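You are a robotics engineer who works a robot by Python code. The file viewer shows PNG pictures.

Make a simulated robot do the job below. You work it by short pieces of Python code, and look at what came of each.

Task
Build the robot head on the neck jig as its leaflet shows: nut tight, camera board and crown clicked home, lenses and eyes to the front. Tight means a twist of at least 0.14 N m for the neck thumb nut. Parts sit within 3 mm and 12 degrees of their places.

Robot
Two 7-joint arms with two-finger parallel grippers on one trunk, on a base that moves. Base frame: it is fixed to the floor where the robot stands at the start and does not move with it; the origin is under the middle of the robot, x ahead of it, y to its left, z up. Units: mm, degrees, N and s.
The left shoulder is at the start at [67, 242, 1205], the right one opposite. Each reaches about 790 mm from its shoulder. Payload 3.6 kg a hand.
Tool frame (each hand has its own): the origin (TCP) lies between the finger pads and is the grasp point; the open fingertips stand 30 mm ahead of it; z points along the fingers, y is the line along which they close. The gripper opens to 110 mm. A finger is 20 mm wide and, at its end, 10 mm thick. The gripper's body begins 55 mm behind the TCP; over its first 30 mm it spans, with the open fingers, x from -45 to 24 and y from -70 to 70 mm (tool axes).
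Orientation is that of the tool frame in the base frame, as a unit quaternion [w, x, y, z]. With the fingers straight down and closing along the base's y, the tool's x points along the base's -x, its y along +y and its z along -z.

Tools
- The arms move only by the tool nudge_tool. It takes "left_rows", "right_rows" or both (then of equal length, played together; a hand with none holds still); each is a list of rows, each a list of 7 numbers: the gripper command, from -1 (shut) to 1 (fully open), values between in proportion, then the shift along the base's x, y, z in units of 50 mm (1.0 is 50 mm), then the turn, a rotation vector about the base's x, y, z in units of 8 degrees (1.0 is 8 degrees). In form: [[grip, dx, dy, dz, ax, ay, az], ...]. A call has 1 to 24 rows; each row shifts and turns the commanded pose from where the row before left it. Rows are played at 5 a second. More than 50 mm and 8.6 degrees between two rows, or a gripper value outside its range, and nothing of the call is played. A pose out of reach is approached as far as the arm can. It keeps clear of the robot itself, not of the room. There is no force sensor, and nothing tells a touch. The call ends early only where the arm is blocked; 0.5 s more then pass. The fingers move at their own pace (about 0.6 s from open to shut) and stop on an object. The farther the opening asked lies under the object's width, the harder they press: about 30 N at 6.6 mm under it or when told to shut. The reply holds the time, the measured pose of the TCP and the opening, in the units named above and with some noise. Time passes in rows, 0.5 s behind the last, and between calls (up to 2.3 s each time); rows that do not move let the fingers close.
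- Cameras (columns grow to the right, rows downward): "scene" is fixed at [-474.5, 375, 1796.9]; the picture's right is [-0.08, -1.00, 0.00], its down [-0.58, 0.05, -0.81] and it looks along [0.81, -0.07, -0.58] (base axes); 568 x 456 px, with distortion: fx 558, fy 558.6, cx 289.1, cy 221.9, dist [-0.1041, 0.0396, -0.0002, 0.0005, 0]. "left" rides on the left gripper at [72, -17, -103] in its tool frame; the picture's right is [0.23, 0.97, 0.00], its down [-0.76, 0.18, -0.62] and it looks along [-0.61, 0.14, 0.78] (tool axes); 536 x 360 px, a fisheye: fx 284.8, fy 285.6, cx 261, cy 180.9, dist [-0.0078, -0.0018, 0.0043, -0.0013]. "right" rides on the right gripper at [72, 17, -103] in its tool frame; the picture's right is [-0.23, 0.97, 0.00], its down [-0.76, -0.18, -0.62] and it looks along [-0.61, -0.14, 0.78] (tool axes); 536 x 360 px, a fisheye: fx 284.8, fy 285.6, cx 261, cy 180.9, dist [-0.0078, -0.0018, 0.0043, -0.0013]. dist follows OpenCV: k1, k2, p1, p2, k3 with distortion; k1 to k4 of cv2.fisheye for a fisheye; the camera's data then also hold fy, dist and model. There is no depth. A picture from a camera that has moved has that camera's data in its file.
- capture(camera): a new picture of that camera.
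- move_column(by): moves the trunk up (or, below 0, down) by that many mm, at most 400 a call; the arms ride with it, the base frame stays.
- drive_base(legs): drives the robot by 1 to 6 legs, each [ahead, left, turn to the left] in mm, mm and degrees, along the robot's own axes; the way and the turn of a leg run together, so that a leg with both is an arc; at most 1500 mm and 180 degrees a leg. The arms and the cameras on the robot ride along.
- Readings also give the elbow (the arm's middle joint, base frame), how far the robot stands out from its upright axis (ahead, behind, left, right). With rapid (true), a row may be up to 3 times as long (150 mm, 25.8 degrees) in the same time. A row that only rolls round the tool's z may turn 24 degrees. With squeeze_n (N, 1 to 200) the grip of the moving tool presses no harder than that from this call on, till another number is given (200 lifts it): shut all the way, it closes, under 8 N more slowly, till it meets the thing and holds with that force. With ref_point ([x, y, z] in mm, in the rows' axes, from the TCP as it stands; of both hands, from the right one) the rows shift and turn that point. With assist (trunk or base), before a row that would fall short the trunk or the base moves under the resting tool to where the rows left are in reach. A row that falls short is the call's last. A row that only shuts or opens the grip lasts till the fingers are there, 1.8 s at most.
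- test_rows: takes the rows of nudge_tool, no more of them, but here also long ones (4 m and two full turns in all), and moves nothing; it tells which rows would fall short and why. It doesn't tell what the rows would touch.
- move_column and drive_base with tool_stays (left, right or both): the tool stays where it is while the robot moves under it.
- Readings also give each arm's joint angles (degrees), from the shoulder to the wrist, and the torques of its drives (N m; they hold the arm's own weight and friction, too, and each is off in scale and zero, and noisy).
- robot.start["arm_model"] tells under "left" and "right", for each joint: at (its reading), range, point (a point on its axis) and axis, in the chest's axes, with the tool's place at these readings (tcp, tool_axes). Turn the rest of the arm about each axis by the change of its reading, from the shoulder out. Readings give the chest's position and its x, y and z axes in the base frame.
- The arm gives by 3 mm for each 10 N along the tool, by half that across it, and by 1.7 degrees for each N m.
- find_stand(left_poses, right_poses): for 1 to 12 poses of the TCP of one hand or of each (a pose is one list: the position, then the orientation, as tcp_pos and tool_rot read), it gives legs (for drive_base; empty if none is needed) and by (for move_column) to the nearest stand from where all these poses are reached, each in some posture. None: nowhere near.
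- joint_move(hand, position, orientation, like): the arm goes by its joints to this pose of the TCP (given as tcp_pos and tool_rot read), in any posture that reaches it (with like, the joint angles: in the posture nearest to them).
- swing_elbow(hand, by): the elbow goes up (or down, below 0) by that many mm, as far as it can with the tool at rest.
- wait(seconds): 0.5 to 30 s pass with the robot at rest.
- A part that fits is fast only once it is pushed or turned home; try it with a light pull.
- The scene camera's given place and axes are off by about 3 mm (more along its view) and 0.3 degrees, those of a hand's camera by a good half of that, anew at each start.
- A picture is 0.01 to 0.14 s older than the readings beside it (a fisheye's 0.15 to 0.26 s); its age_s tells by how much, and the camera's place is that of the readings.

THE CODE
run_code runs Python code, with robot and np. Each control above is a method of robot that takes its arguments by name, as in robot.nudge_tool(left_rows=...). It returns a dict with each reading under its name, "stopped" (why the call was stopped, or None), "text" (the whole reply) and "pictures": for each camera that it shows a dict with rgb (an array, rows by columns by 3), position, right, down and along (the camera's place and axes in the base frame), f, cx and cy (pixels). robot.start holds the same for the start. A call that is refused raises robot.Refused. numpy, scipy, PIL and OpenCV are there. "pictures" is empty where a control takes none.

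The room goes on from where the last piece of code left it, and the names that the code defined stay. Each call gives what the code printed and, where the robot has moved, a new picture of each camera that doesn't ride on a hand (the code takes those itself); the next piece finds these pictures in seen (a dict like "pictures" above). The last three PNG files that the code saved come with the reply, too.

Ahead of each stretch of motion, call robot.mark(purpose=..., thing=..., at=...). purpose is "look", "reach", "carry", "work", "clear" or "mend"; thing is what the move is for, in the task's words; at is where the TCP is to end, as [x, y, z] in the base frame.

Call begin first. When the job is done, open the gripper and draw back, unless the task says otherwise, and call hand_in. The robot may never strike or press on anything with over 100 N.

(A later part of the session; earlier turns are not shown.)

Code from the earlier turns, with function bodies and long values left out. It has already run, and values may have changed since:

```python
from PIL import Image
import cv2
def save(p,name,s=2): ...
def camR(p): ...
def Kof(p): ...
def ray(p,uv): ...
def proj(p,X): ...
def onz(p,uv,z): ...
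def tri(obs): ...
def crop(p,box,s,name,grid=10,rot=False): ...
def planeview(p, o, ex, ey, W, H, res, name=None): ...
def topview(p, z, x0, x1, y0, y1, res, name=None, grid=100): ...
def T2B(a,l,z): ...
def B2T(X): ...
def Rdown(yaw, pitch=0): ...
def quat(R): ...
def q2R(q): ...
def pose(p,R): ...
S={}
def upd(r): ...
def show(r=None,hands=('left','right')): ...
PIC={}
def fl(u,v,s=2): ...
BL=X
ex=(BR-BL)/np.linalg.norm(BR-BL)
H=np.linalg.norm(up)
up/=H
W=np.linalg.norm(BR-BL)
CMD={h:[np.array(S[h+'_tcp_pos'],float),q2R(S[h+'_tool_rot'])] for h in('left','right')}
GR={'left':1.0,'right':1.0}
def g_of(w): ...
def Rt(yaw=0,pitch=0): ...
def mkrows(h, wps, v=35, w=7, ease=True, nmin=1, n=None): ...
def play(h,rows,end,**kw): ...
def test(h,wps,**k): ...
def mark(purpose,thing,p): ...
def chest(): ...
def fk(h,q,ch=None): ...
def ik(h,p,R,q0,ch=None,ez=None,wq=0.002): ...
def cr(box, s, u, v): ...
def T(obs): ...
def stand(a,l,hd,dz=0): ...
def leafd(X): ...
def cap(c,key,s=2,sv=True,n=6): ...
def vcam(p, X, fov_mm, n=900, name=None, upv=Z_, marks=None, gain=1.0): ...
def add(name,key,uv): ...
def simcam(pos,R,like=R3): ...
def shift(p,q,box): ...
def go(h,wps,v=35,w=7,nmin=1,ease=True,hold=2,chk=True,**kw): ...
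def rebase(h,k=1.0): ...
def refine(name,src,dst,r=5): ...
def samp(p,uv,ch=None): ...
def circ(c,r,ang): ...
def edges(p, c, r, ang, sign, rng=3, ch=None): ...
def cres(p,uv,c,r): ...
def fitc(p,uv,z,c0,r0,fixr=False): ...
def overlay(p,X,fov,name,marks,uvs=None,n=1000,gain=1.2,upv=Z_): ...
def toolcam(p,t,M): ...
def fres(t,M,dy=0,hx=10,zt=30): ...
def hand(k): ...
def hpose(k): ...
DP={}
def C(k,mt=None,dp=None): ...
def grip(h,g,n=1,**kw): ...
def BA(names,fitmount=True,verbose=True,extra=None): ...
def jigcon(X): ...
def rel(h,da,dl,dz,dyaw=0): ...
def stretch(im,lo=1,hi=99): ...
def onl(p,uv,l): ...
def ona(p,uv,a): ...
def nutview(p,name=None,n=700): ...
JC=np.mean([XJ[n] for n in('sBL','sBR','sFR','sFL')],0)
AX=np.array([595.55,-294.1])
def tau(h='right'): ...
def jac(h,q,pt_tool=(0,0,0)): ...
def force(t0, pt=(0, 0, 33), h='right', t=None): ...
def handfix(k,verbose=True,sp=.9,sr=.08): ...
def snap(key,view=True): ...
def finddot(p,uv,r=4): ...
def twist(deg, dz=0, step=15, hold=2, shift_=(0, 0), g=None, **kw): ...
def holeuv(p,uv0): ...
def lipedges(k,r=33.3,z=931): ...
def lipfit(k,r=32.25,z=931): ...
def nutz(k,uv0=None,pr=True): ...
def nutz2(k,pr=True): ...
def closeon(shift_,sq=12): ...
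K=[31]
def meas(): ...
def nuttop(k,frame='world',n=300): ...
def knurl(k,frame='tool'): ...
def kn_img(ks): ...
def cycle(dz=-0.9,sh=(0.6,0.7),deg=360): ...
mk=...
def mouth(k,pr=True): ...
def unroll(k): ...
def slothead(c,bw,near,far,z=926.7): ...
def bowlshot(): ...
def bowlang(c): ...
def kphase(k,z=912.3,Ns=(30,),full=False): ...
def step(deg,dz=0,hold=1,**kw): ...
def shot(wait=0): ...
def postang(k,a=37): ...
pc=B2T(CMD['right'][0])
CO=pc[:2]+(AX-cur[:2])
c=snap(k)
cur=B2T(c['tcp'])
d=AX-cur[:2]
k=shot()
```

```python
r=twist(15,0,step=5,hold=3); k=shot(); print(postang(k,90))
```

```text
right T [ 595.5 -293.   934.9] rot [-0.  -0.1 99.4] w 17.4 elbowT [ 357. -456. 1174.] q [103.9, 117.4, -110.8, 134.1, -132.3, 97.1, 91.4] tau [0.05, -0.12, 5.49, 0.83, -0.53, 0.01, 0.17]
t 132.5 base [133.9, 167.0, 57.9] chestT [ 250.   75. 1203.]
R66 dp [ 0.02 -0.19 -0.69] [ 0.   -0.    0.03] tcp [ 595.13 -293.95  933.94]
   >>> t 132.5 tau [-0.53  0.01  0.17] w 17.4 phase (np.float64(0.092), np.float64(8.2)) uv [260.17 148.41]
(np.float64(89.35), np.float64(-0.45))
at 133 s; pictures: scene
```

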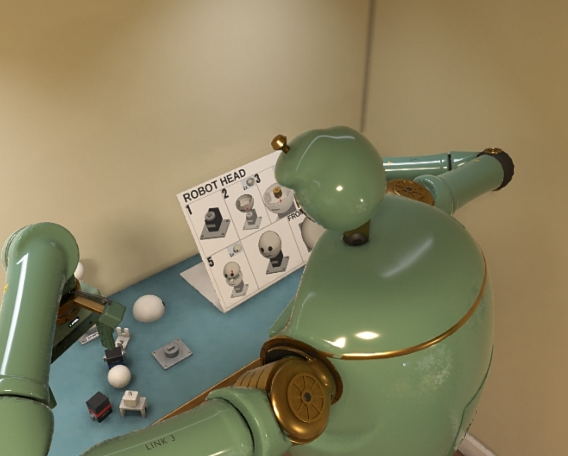

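```python
r=twist(12,0,step=4,hold=3); k=shot(); print(postang(k,90)); ts_=[tau()[6]]
r=upd(robot.wait(seconds=0.5)); ts_.append(tau()[6]); print(ts_,S['right_grip_width'])
overlay(C(k),T2B(*JC[:2],910),110,'b.png',mk,gain=1.6);
```

```text
right T [ 595.6 -294.2  934.8] rot [-0.  -0.1 87.4] w 17.5 elbowT [ 357. -455. 1168.] q [107.6, 118.0, -113.6, 133.9, -134.1, 99.2, 102.1] tau [-0.01, -1.0, 5.11, 1.49, 0.04, 0.23, 0.1]
t 133.8 base [133.9, 167.0, 57.9] chestT [ 252.   74. 1204.]
R67 dp [-0.12 -0.08 -0.31] [-0.    0.   -0.01] tcp [ 595.08 -294.5   934.4 ]
   >>> t 133.8 tau [0.04 0.23 0.1 ] w 17.5 phase (np.float64(0.07), np.float64(6.0)) uv [260.31 149.7 ]
(np.float64(89.35), np.float64(-0.65))
[np.float64(0.1), np.float64(0.06)] 17.5
at 134 s; pictures: scene, b.png
```

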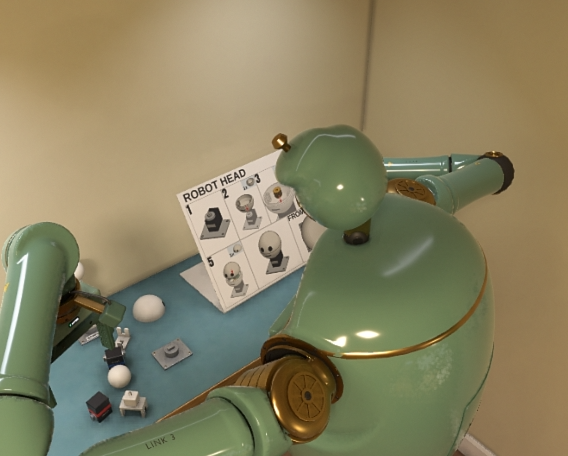

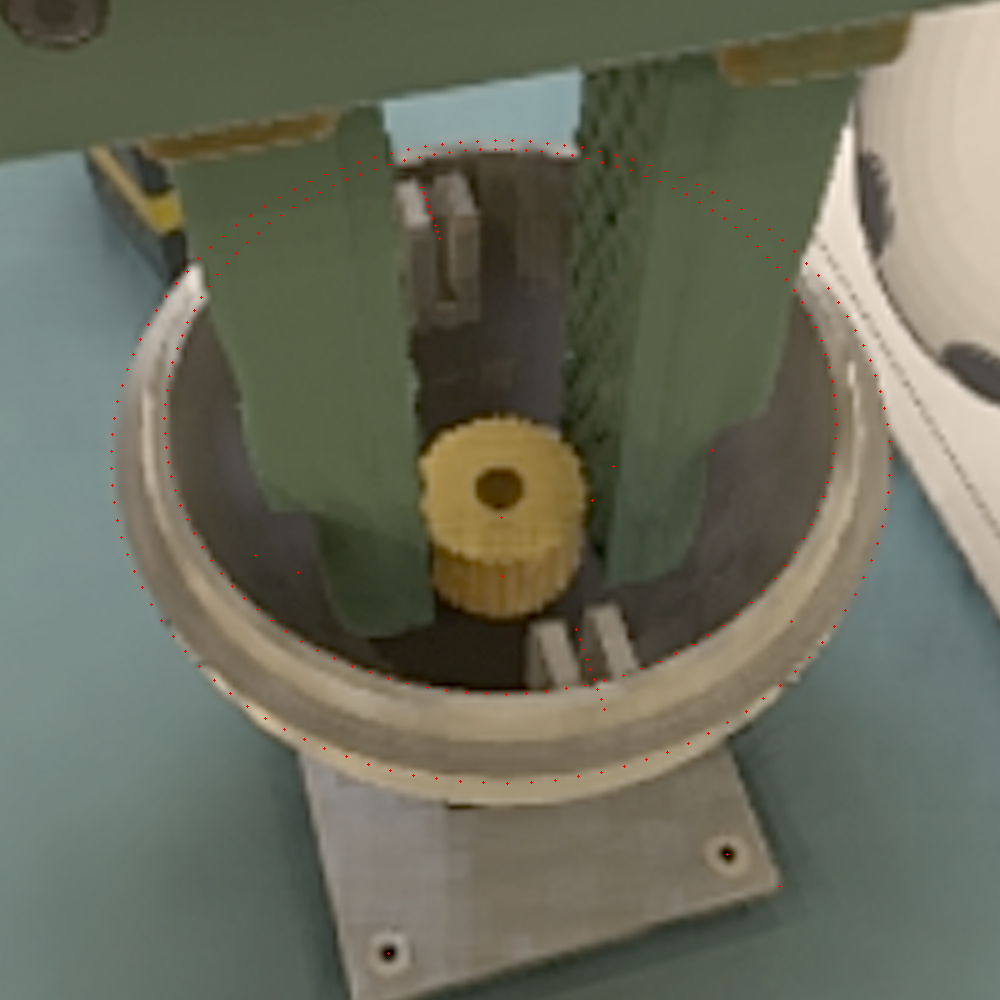

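```python
r=twist(18,0,step=4.5,hold=3); k=shot(); print(postang(k,90))
```

```text
right T [ 595.6 -294.3  934.4] rot [-0.1 -0.3 69.2] w 17.3 elbowT [ 355. -453. 1158.] q [110.2, 119.0, -114.3, 134.4, -135.4, 101.7, 118.7] tau [-0.64, -1.9, 5.17, 2.39, 0.48, 0.19, -0.04]
t 135.8 base [133.9, 166.9, 57.8] chestT [ 251.   73. 1199.]
R68 dp [-0.08 -0.03 -0.66] [0.   0.   0.02] tcp [ 594.94 -294.51  933.37]
   >>> t 135.8 tau [ 0.48  0.19 -0.04] w 17.3 phase (np.float64(0.073), np.float64(5.4)) uv [260.45 150.73]
(np.float64(89.35), np.float64(-0.9))
at 136 s; pictures: scene
```

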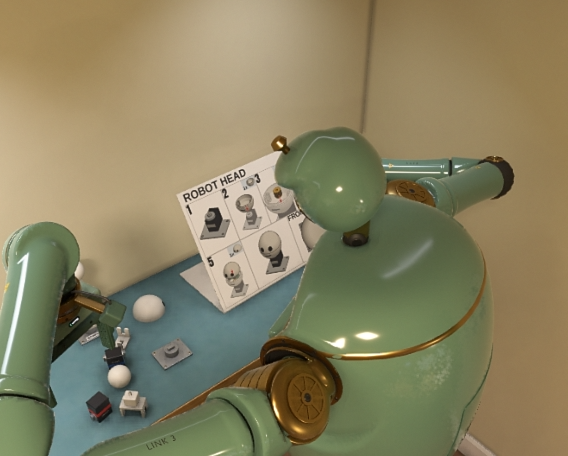

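```python
r=twist(5,0,step=2.5,hold=3); k=shot(); print(postang(k,90))
ks=['R63','R64','R65','R66','R67','R68',k]
def kunroll(k):
    p=PIC[k]; c=C(k); uv=holeuv(p,proj(c,T2B(*AX,912.3))[0]); X=B2T(onz(c,uv,912.3))[0]
    th=np.arange(10,170,.15); rs=np.arange(10.8,7.8,-.05); P=np.array([circ(X,r_,th) for r_ in rs]); uv=proj(c,P.reshape(-1,3)).reshape(len(rs),-1,2).astype(np.float32)
    im=stretch(cv2.remap(p['rgb'],uv[...,0],uv[...,1],cv2.INTER_CUBIC)).copy(); cv2.putText(im,k,(2,14),0,.5,(255,0,0),1)
    for t in range(12,170,12): cv2.line(im,(int((t-10)/.15),0),(int((t-10)/.15),6),(255,0,0),1)
    return im
Image.fromarray(np.vstack([kunroll(k) for k in ks])).save('a.png')
```

```text
right T [ 595.9 -294.2  934.3] rot [ 0.   0.1 64.3] w 17.3 elbowT [ 358. -452. 1156.] q [110.7, 118.7, -114.7, 134.1, -135.5, 102.4, 123.2] tau [0.2, -2.15, 5.28, 1.51, 0.11, -0.03, 0.11]
t 136.9 base [133.9, 167.0, 57.8] chestT [ 251.   74. 1199.]
R69 dp [-0.46 -0.14  0.01] [-0.    0.    0.01] tcp [ 595.05 -294.44  934.2 ]
   >>> t 136.9 tau [ 0.11 -0.03  0.11] w 17.3 phase (np.float64(0.08), np.float64(5.2)) uv [260.52 150.61]
(np.float64(93.73), np.float64(0.92))
at 137 s; pictures: scene, a.png
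```

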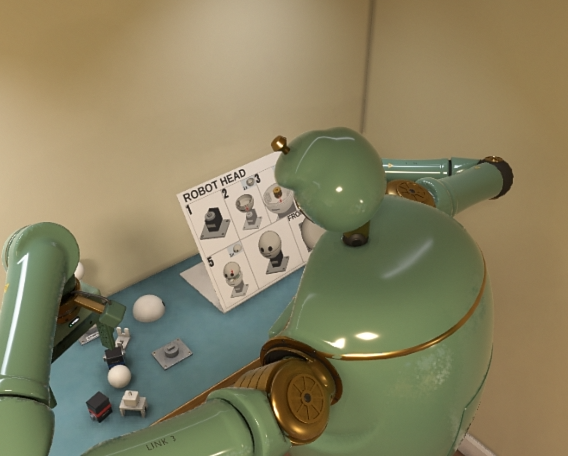

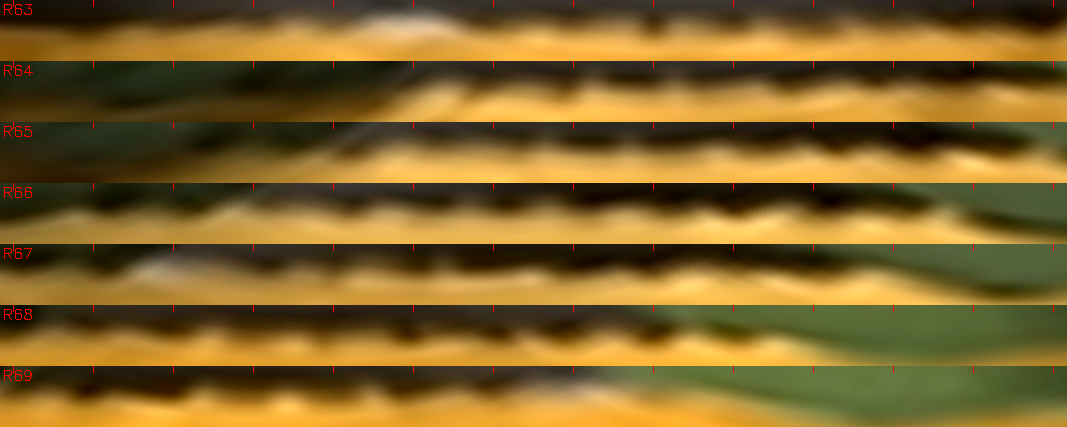

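```python
ts_=[]
r=twist(4,0,step=4,hold=1,squeeze_n=200); ts_.append(tau()[6])
r=twist(4,0,step=4,hold=1); ts_.append(tau()[6])
r=twist(4,0,step=4,hold=1); ts_.append(tau()[6])
k=shot(0.5); print(ts_)
overlay(C(k),T2B(*JC[:2],910),110,'b.png',mk,gain=1.6);
```

```text
right T [ 595.4 -293.   934.1] rot [ 0.   0.1 60.5] w 17.4 elbowT [ 353. -455. 1155.] q [111.2, 118.8, -114.9, 134.2, -135.8, 102.8, 126.8] tau [0.76, -2.63, 5.91, 1.13, 0.02, 0.19, 0.25]
t 137.5 base [133.9, 167.0, 57.9] chestT [ 251.   73. 1199.]
right T [ 595.3 -293.1  934.1] rot [ 0.   0.  56.8] w 17.4 elbowT [ 354. -454. 1156.] q [111.7, 119.1, -115.2, 134.3, -136.2, 103.1, 130.4] tau [-0.03, -1.42, 5.55, 1.74, 0.27, 0.63, 0.26]
t 138.0 base [133.9, 167.0, 57.9] chestT [ 251.   73. 1199.]
right T [ 595.5 -292.9  934.1] rot [-0.2 -0.3 52.7] w 17.7 elbowT [ 354. -454. 1153.] q [112.2, 119.3, -115.6, 134.4, -136.7, 103.4, 134.3] tau [-0.62, -1.32, 4.74, 1.53, 0.46, 0.5, 0.18]
t 138.6 base [133.9, 167.0, 57.9] chestT [ 251.   74. 1199.]
R70 dp [ 0.31 -0.47  0.13] [ 0.   -0.01  0.04] tcp [ 595.16 -293.74  934.39]
   >>> t 139.1 tau [0.31 0.62 0.11] w 17.7 phase (np.float64(0.061), np.float64(11.2)) uv [260.4  149.78]
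[np.float64(0.25), np.float64(0.26), np.float64(0.18)]
at 139 s; pictures: scene, b.png
```

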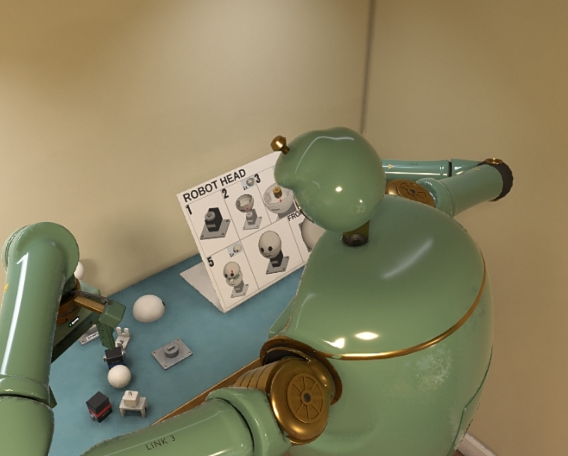

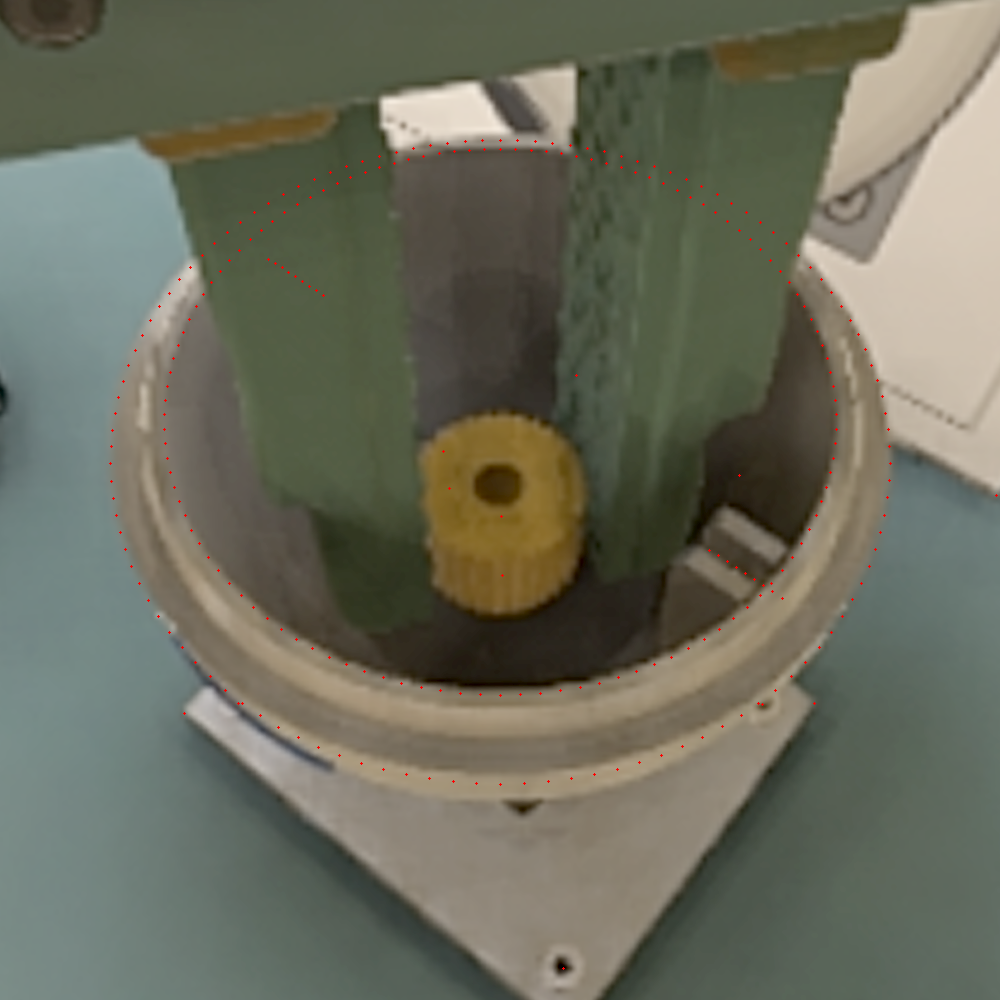

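```python
import inspect
print(B2T(CMD['right'][0]), GR)
print(sorted(PIC.keys()))
```

```text
[ 596.2  -291.07  934.01] {'left': 1.0, 'right': -1}
['L0', 'L1', 'L2', 'R0', 'R1', 'R10', 'R11', 'R12', 'R13', 'R14', 'R15', 'R16', 'R17', 'R18', 'R19', 'R2', 'R20', 'R21', 'R22', 'R23', 'R24', 'R25', 'R26', 'R27', 'R28', 'R29', 'R3', 'R30', 'R31', 'R32', 'R33', 'R34', 'R35', 'R36', 'R37', 'R38', 'R39', 'R4', 'R40', 'R41', 'R42', 'R43', 'R44', 'R45', 'R46', 'R47', 'R48', 'R49', 'R4b', 'R5', 'R50', 'R51', 'R52', 'R53', 'R54', 'R55', 'R56', 'R57', 'R58', 'R59', 'R6', 'R60', 'R61', 'R62', 'R63', 'R64', 'R65', 'R66', 'R67', 'R68', 'R69', 'R7', 'R70', 'R8', 'R8b', 'R9', 'Rtmp', 'S0', 'S1']
at 139 s; pictures: none, as the robot has not moved
```

```python
for k in ['R3','R4','R4b','R5','R6','R7','R8','R8b','R9','R10','R11','R12','R13','R14','R15','R16','R17','R18','R19','R20','R21','R22','R23','R24','R25','R26','R27','R28','R29','R30','R40','R50','R60','R70']:
    c=C(k); uv=proj(c,T2B(576,-413,872))[0]
    R=c['R']; yaw=np.degrees(np.arctan2(*( (B2T(-R[:,0]))[[1,0]] )))
    print(k,np.round(B2T(c['position'])),np.round(uv),round(yaw), 'fix' if k in DP else '')
```

```text
R3 [ 532. -256. 1076.] [113. 126.] -10 fix
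R4 [ 549. -353. 1082.] [197.  56.] -7 
R4b [ 549. -352. 1082.] [198.  56.] -7 fix
R5 [ 711. -373. 1061.] [ 65. -17.] -49 
R6 [ 724. -359.  993.] [-9. 64.] -60 
R7 [ 722. -357.  992.] [-9. 68.] -60 
R8 [ 615. -219. 1061.] [266. 221.] -90 fix
R8b [ 613. -220. 1061.] [267. 220.] -90 
R9 [ 709. -360. 1050.] [183. 170.] -120 fix
R10 [ 703. -353.  985.] [157. 227.] -115 
R11 [ 704. -354.  991.] [158. 220.] -115 
R12 [ 705. -354.  991.] [158. 220.] -115 
R13 [ 579. -370. 1049.] [248. -76.] 90 fix
R14 [ 579. -370. 1036.] [246. -82.] 90 
R15 [ 579. -368. 1030.] [245. -87.] 90 
R16 [ 579. -368. 1028.] [247. -88.] 90 fix
R17 [ 598.   73. 1075.] [286. 324.] -85 
R18 [ 537.   65. 1004.] [ 97. 329.] -40 
R19 [541.  67. 984.] [ 92. 339.] -40 
R20 [541.  66. 985.] [ 92. 340.] -40 
R21 [ 522. -270. 1049.] [109. 136.] -5 fix
R22 [ 523. -270. 1041.] [103. 139.] -5 fix
R23 [ 524. -270. 1039.] [101. 141.] -5 fix
R24 [ 524. -270. 1038.] [101. 142.] -5 fix
R25 [ 652. -244. 1036.] [348. 216.] -125 fix
R26 [ 521. -311. 1036.] [87. 60.] 25 fix
R27 [ 522. -310. 1036.] [86. 61.] 25 fix
R28 [ 522. -311. 1039.] [90. 60.] 25 fix
R29 [ 521. -310. 1038.] [88. 62.] 25 fix
R30 [ 527. -258. 1037.] [109. 161.] -13 fix
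R40 [ 517. -282. 1038.] [ 99. 132.] 4 fix
R50 [ 518. -291. 1036.] [ 90. 106.] 10 fix
R60 [ 598. -371. 1032.] [306. -78.] 105 fix
R70 [ 536. -342. 1035.] [120. -19.] 52 fix
at 139 s; pictures: none, as the robot has not moved
```

```python
XB=T2B(574,-413,870)
for k in ['R24','R25','R9']:
    vcam(C(k),XB,110,900,'b_'+k+'.png',gain=1.3)
for k in sorted([k for k in PIC if k[0]=='R' and k!='Rtmp'],key=lambda s:int(''.join(c for c in s if c.isdigit()))):
    c=C(k); uv=proj(c,XB)[0]
    if 30<uv[0]<500 and 30<uv[1]<330: print(k,np.round(B2T(c['position'])),np.round(uv),'fix' if k in DP else '')
```

```text
R0 [ 267. -204. 1249.] [310. 205.] fix
R2 [ 480. -190. 1180.] [90. 57.] fix
R3 [ 532. -256. 1076.] [113. 123.] fix
R4 [ 549. -353. 1082.] [197.  53.] 
R4b [ 549. -352. 1082.] [197.  53.] fix
R8 [ 615. -219. 1061.] [264. 220.] fix
R8b [ 613. -220. 1061.] [265. 219.] 
R9 [ 709. -360. 1050.] [182. 170.] fix
R10 [ 703. -353.  985.] [156. 225.] 
R11 [ 704. -354.  991.] [157. 219.] 
R12 [ 705. -354.  991.] [157. 219.] 
R17 [ 598.   73. 1075.] [285. 323.] 
R18 [ 537.   65. 1004.] [ 96. 327.] 
R21 [ 522. -270. 1049.] [109. 132.] fix
R22 [ 523. -270. 1041.] [103. 136.] fix
R23 [ 524. -270. 1039.] [101. 137.] fix
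R24 [ 524. -270. 1038.] [101. 138.] fix
R25 [ 652. -244. 1036.] [346. 216.] fix
R26 [ 521. -311. 1036.] [89. 57.] fix
R27 [ 522. -310. 1036.] [87. 57.] fix
R28 [ 522. -311. 1039.] [91. 57.] fix
R29 [ 521. -310. 1038.] [89. 58.] fix
R30 [ 527. -258. 1037.] [109. 158.] fix
R31 [ 522. -273. 1036.] [ 99. 135.] fix
R32 [ 522. -272. 1037.] [ 98. 134.] fix
R33 [ 527. -261. 1036.] [110. 158.] fix
R34 [ 527. -261. 1036.] [109. 158.] fix
R35 [ 529. -256. 1035.] [115. 167.] fix
R36 [ 519. -280. 1034.] [ 94. 125.] fix
R37 [ 518. -281. 1036.] [ 96. 123.] fix
R38 [ 520. -280. 1033.] [ 92. 125.] fix
R39 [ 520. -280. 1035.] [ 92. 124.] fix
R40 [ 517. -282. 1038.] [ 99. 128.] fix
R41 [ 521. -280. 1034.] [ 93. 122.] fix
R49 [ 519. -290. 1068.] [108.  85.] fix
R50 [ 518. -291. 1036.] [ 90. 102.] fix
R51 [ 518. -293. 1034.] [86. 94.] fix
R52 [ 519. -299. 1035.] [86. 81.] fix
R53 [ 520. -304. 1035.] [85. 70.] fix
R54 [ 520. -305. 1035.] [86. 68.] fix
at 139 s; pictures: b_R24.png, b_R25.png, b_R9.png
```

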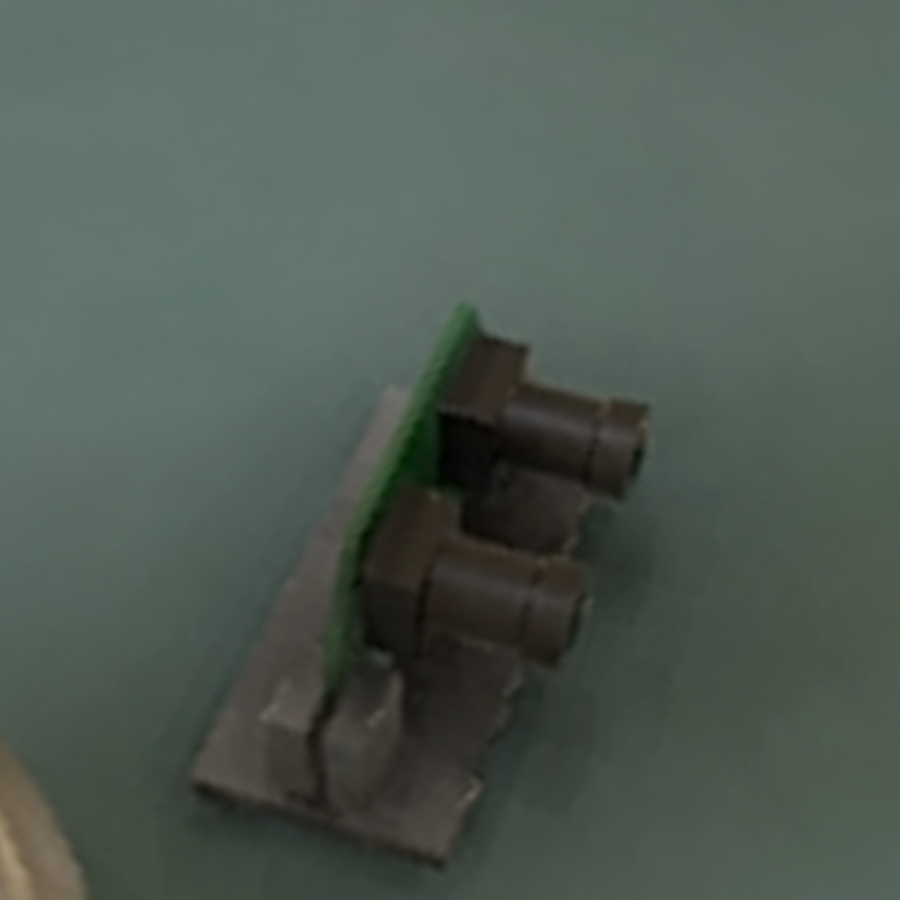

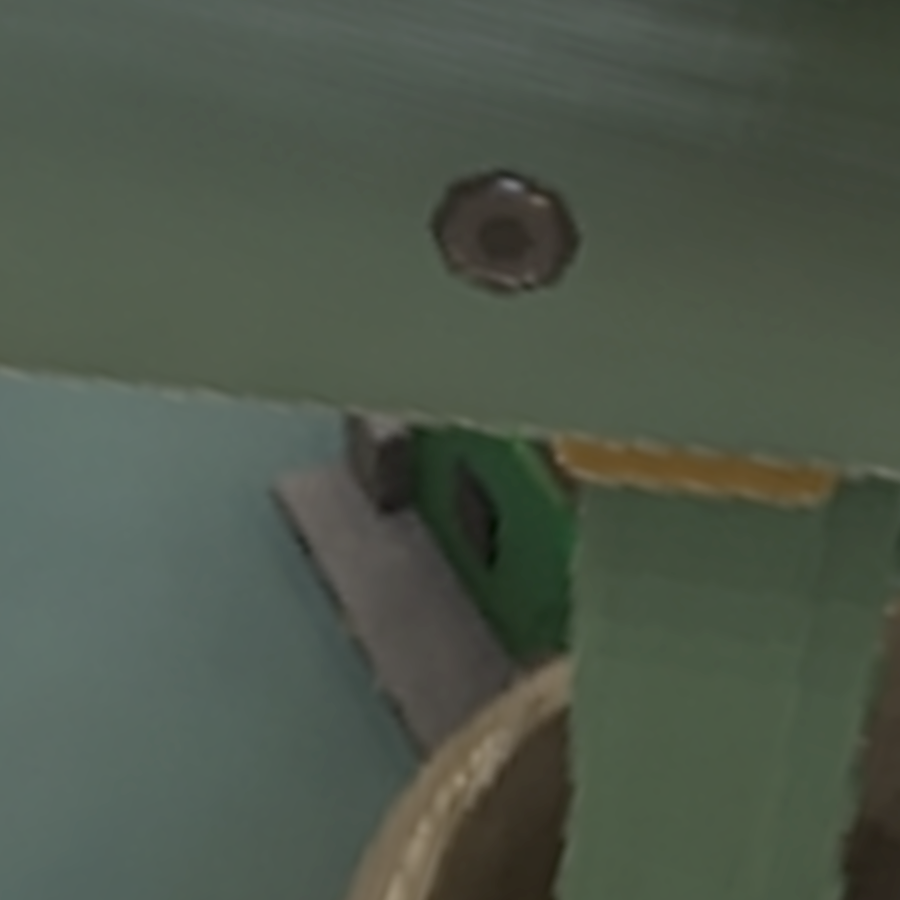

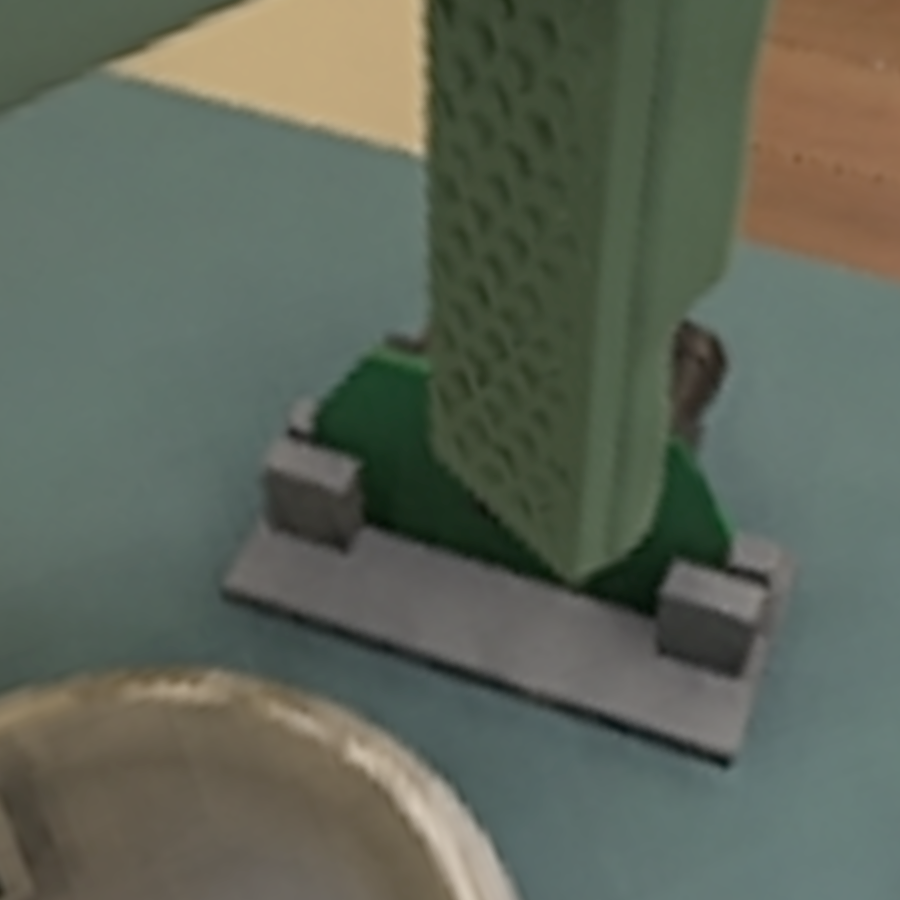

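```python
for k in ['R4b','R11']:
    vcam(C(k),XB,100,900,'b_'+k+'.png',gain=1.4)
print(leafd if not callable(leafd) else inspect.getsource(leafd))
import glob,os
print(sorted(glob.glob('*.png'),key=os.path.getmtime)[:80]); print(os.getcwd())
vcam(C('R3'),XB,100,900,'b_R3.png',gain=1.4)
```

```text
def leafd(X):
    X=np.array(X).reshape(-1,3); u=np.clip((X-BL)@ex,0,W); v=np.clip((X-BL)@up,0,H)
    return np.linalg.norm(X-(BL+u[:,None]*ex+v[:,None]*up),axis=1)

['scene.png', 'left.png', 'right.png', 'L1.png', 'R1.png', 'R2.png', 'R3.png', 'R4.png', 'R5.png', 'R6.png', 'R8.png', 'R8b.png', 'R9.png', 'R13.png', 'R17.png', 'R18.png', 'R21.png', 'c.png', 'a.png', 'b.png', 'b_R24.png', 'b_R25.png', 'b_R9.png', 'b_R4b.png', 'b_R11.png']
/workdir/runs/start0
at 139 s; pictures: b_R4b.png, b_R11.png, b_R3.png
```

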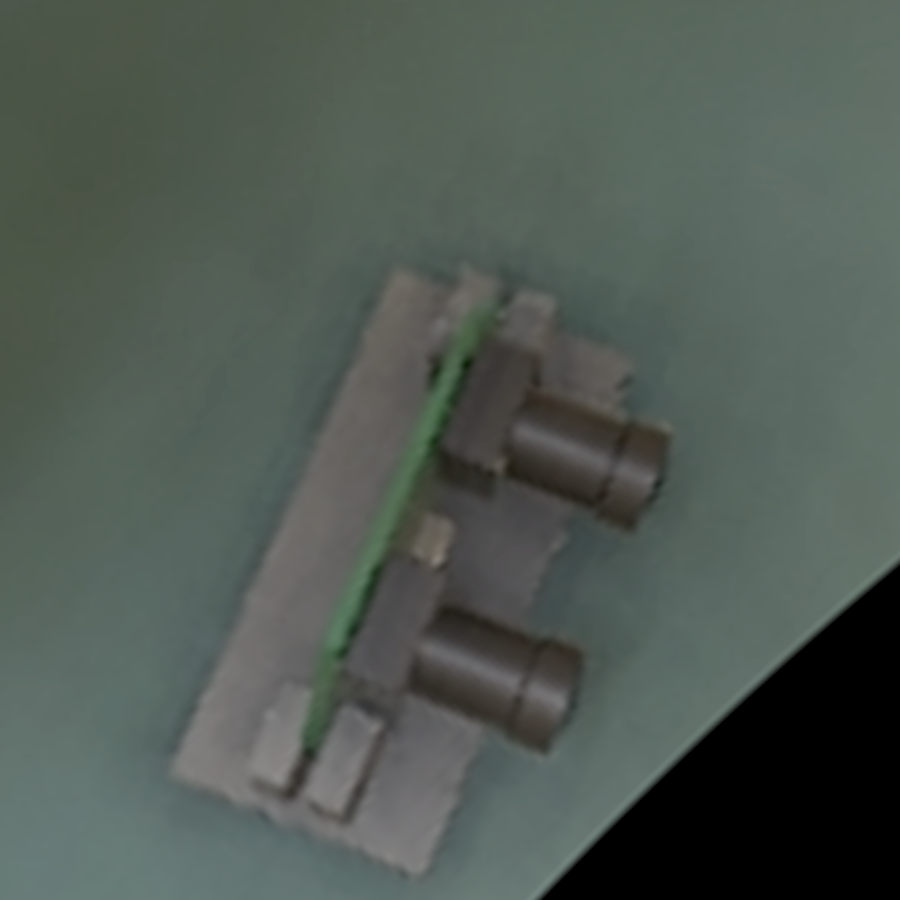

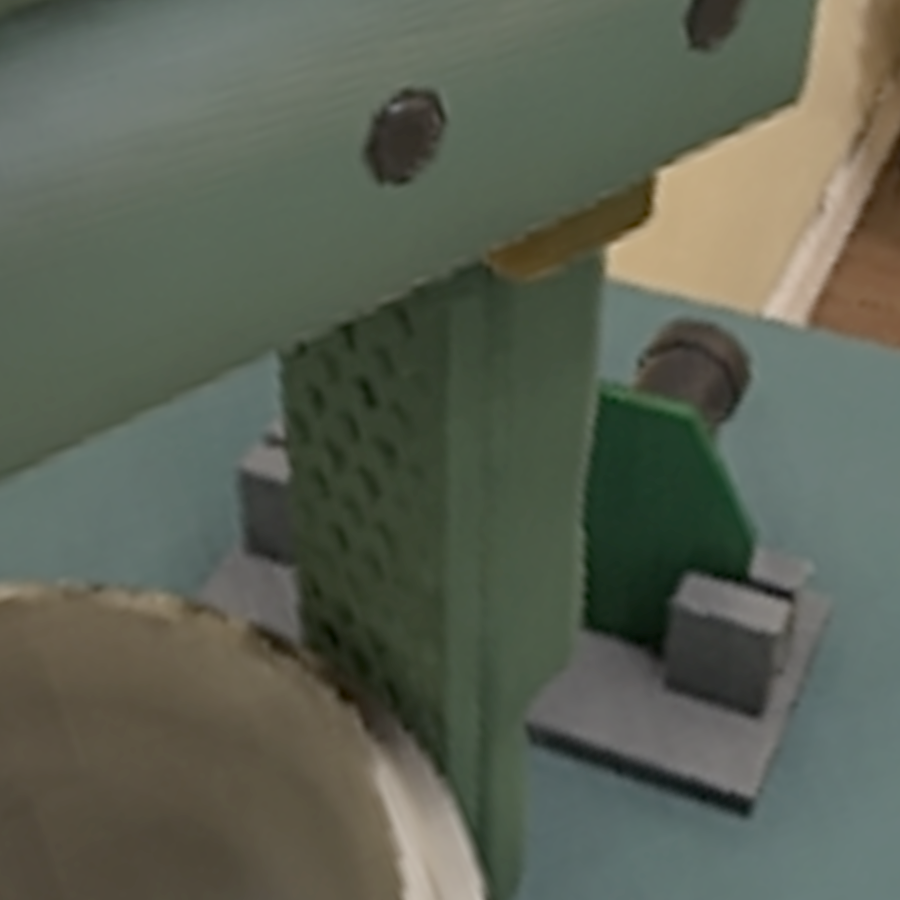

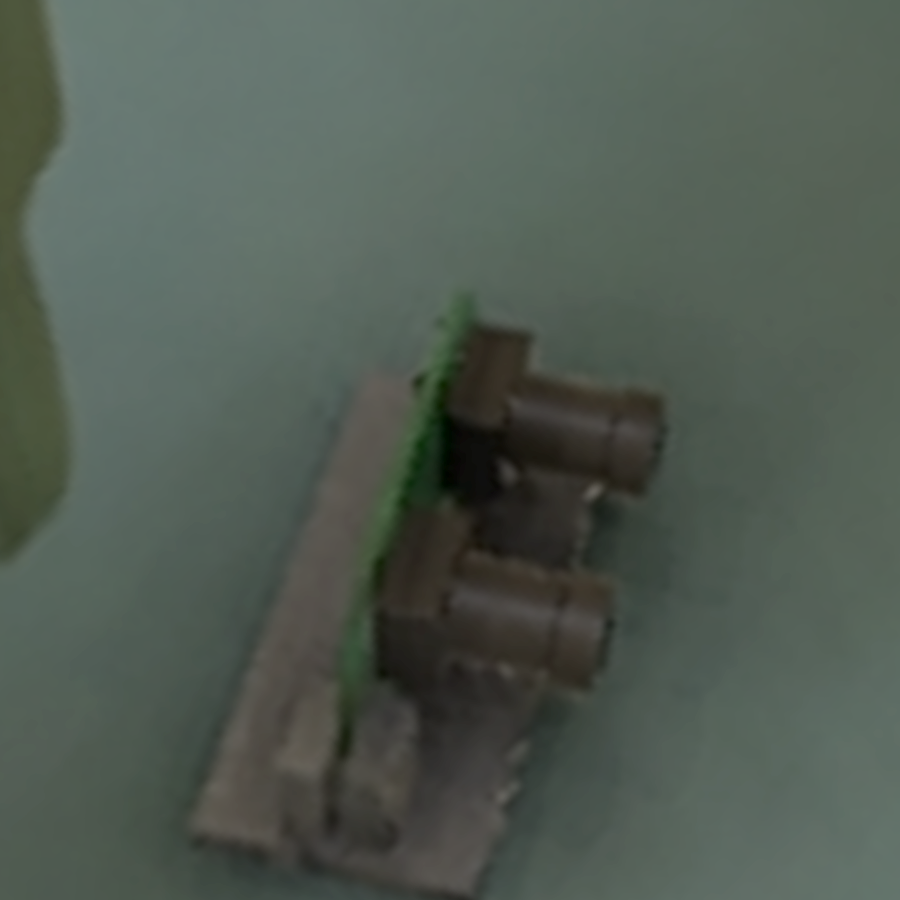

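```python
bk={}
for k,f in [('R24',110),('R25',110),('R9',110),('R4b',100),('R11',100),('R3',100)]:
    bk[k]=vcam(C(k),XB,f,900)[0]
def T3(name,**o):
    X,e=tri([(C(k),bk[k](*uv)) for k,uv in o.items()]); print(name,np.round(B2T(X),1),e); return B2T(X)
T3('plate back +l corner top',R24=(192,778),R4b=(175,768),R3=(192,828),R9=(222,583))
T3('plate back -l corner top',R24=(388,387),R4b=(400,268),R3=(368,372),R9=(735,755),R25=(275,485))
T3('plate front +l corner top',R24=(445,852),R4b=(420,873))
T3('pcb top +l corner',R24=(352,535),R4b=(337,645),R3=(375,545),R9=(375,350))
T3('pcb top -l corner',R24=(466,303),R4b=(465,335),R3=(463,293),R9=(677,437))
T3('pcb side +l corner',R24=(338,665),R4b=(315,740),R3=(350,690),R9=(315,405))
T3('lens +l tip centre',R24=(573,620),R4b=(567,705),R3=(604,640))
T3('lens -l tip centre',R24=(635,455),R4b=(652,482),R3=(654,447))
T3('block +l front top +l corner',R24=(420,595),R4b=(407,690),R3=(435,615))
T3('block -l front top +l corner',R24=(497,422),R4b=(500,468),R3=(503,427))
T3('block -l front top -l corner',R24=(528,348),R4b=(540,355),R3=(532,335))
print(ex,up,BL,W,H)
for k in ['R1','R2','R3','R17','R21']:
    c=C(k); print(k,np.round(proj(c,[BL,BL+W*ex,BL+H*up,BL+W*ex+H*up])))
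planeview(C('R2'),BL+H*up,ex,-up,W,H,0.3,'leaf.png');
```

```text
plate back +l corner top [ 594.7 -389.2  846.7] [array([-15.7,   8.7]), array([-19.2,  10.6]), array([-13.1,   9.4]), array([-39.4, -41.6])]
plate back -l corner top [ 589.8 -403.2  881.9] [array([12.9,  7.3]), array([30.7, -6.7]), array([11.6,  2.4]), array([21.8, 47.9]), array([-10.2,   6.6])]
plate front +l corner top [ 560.  -370.6  851.3] [array([0.2, 0.2]), array([-0.2, -0.2])]
pcb top +l corner [ 577.1 -399.   878.3] [array([-9.3,  3.4]), array([-15.2,   8. ]), array([-5.1,  3.8]), array([-19.4, -24.9])]
pcb top -l corner [ 573.4 -402.6  900.9] [array([7.1, 1.8]), array([17.3, -7.7]), array([ 6.5, -1.3]), array([11.7, 27.7])]
pcb side +l corner [ 577.8 -394.9  864.1] [array([-12.2,   6.6]), array([-19.2,  10.3]), array([-9.3,  6.3]), array([-29.5, -33.9])]
lens +l tip centre [ 551.6 -390.7  873.2] [array([-0. , -0.2]), array([0.1, 0.1]), array([-0.1,  0.1])]
lens -l tip centre [ 551.9 -417.2  872.7] [array([ 0. , -0.1]), array([0., 0.]), array([-0.,  0.])]
block +l front top +l corner [ 567.6 -384.9  878.8] [array([-0.4,  0.4]), array([0.2, 0.5]), array([ 0.1, -0.8])]
block -l front top +l corner [ 567.3 -410.3  879.8] [array([ 0.2, -0.2]), array([0.1, 0.1]), array([-0.3,  0.1])]
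block -l front top -l corner [ 567.8 -424.   879.2] [array([ 0. , -0.1]), array([-0.1, -0.2]), array([0.1, 0.2])]
[ 0.61 -0.79  0.01] [0.42 0.34 0.85] [487.42 454.67 851.81] 423.5604992924713 297.48683615648304
R1 [[322.  51.]
 [ 75. 123.]
 [382. 275.]
 [ 63. 301.]]
R2 [[459.  38.]
 [171.  93.]
 [509. 243.]
 [210. 310.]]
R3 [[564.  52.]
 [237. 172.]
 [651. 286.]
 [313. 460.]]
R17 [[345. -28.]
 [345. 292.]
 [752. 135.]
 [478. 414.]]
R21 [[579.  93.]
 [241. 194.]
 [639. 327.]
 [303. 487.]]
at 139 s; pictures: leaf.png
```

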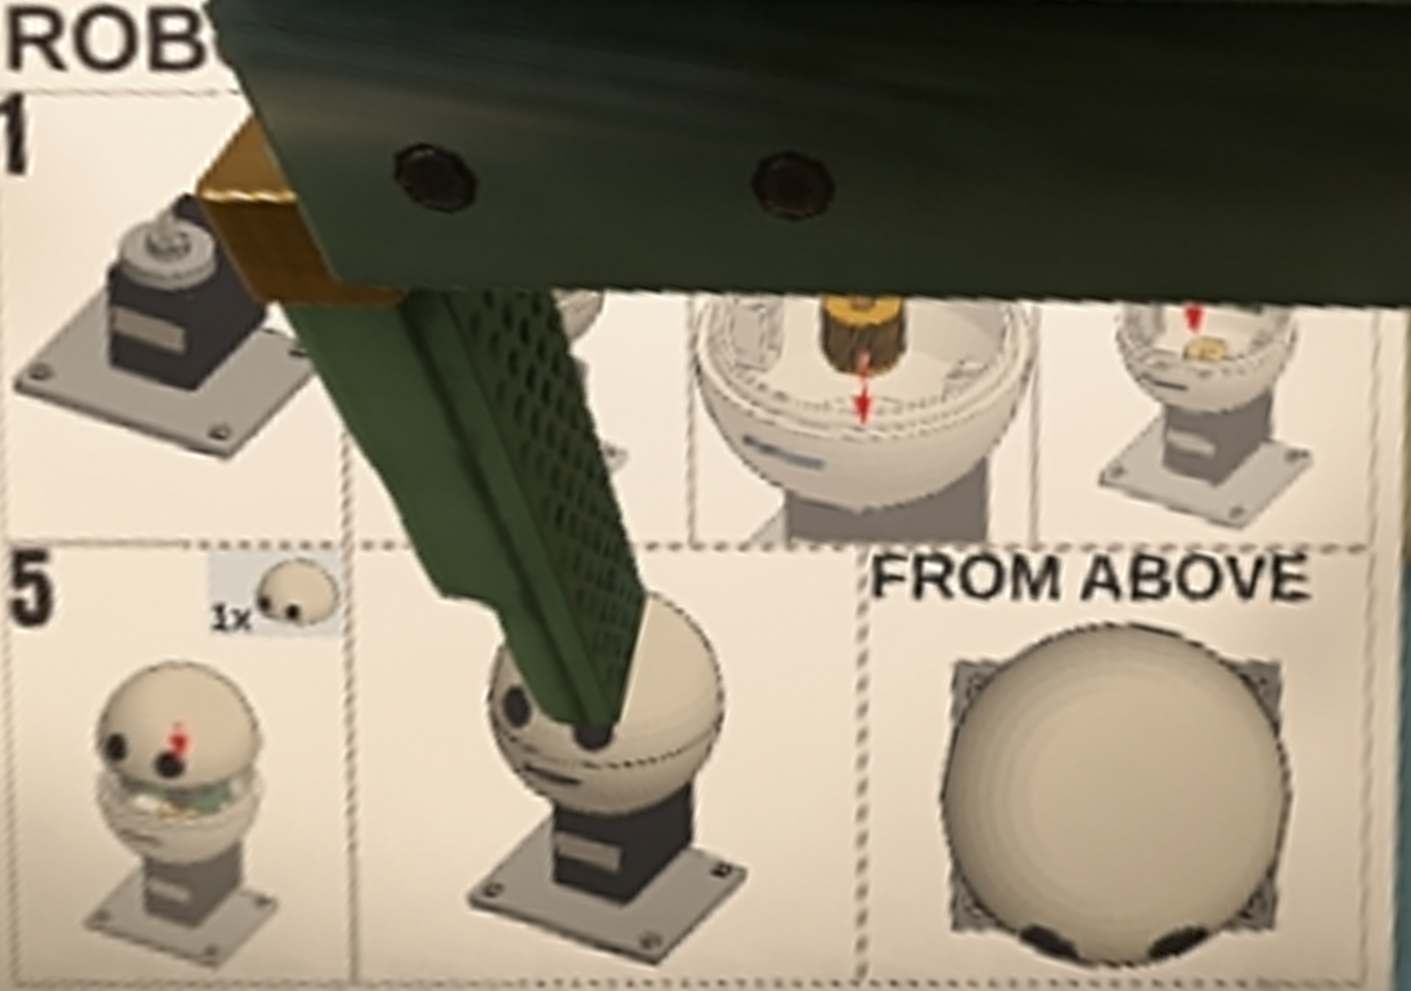

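```python
T3('plate back +l corner top',R24=(192,778),R4b=(175,768),R3=(192,828),R9=(735,755))
T3('plate back -l corner top',R24=(388,387),R4b=(400,268),R3=(368,372),R9=(222,583),R25=(275,485))
T3('pcb top +l corner',R24=(352,535),R4b=(337,645),R3=(375,545),R9=(677,437))
T3('pcb top -l corner',R24=(466,303),R4b=(465,335),R3=(463,293),R9=(375,350))
T3('pcb side +l corner',R24=(338,665),R4b=(315,740),R3=(350,690),R9=(730,538))
print('side -l',ona(C('R9'),bk['R9'](315,405),575.5), 'side +l',ona(C('R9'),bk['R9'](730,538),575.5))
print('post top',ona(C('R9'),bk['R9'](765,600),581),ona(C('R9'),bk['R9'](268,468),581))
planeview(C('R1'),BL+H*up,ex,-up,W,H,0.3,'leaf.png');
planeview(C('L1'),BL+H*up,ex,-up,W,H,0.3,'leaf2.png');
planeview(C('R0'),BL+H*up,ex,-up,W,H,0.3,'leaf3.png');
```

```text
plate back +l corner top [ 591.1 -370.2  851.1] [array([-0.,  0.]), array([ 0.8, -0.1]), array([-0.2, -0.1]), array([0.5, 0.3])]
plate back -l corner top [ 590.7 -437.   851.3] [array([-0.4, -1. ]), array([ 0.7, -0.6]), array([-0.4,  0. ]), array([-0.7, -0.3]), array([ 2., -0.])]
pcb top +l corner [ 574.9 -385.5  886.2] [array([-1.3,  0.5]), array([-0.2,  0.2]), array([ 1.5, -0.7]), array([-0. ,  0.4])]
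pcb top -l corner [ 575.2 -421.5  886.3] [array([ 0.5, -0.1]), array([-1.2,  0.2]), array([0.4, 0.1]), array([-0.5,  0. ])]
pcb side +l corner [ 575.  -377.8  871.7] [array([0.1, 0.6]), array([-0.3,  0.4]), array([ 0.8, -0.9]), array([0.1, 0.9])]
side -l [[ 575.5  -430.2   872.75]] side +l [[ 575.5  -377.29  871.5 ]]
post top [[ 581.   -371.27  869.41]] [[ 581.   -434.66  864.71]]
at 139 s; pictures: leaf.png, leaf2.png, leaf3.png
```

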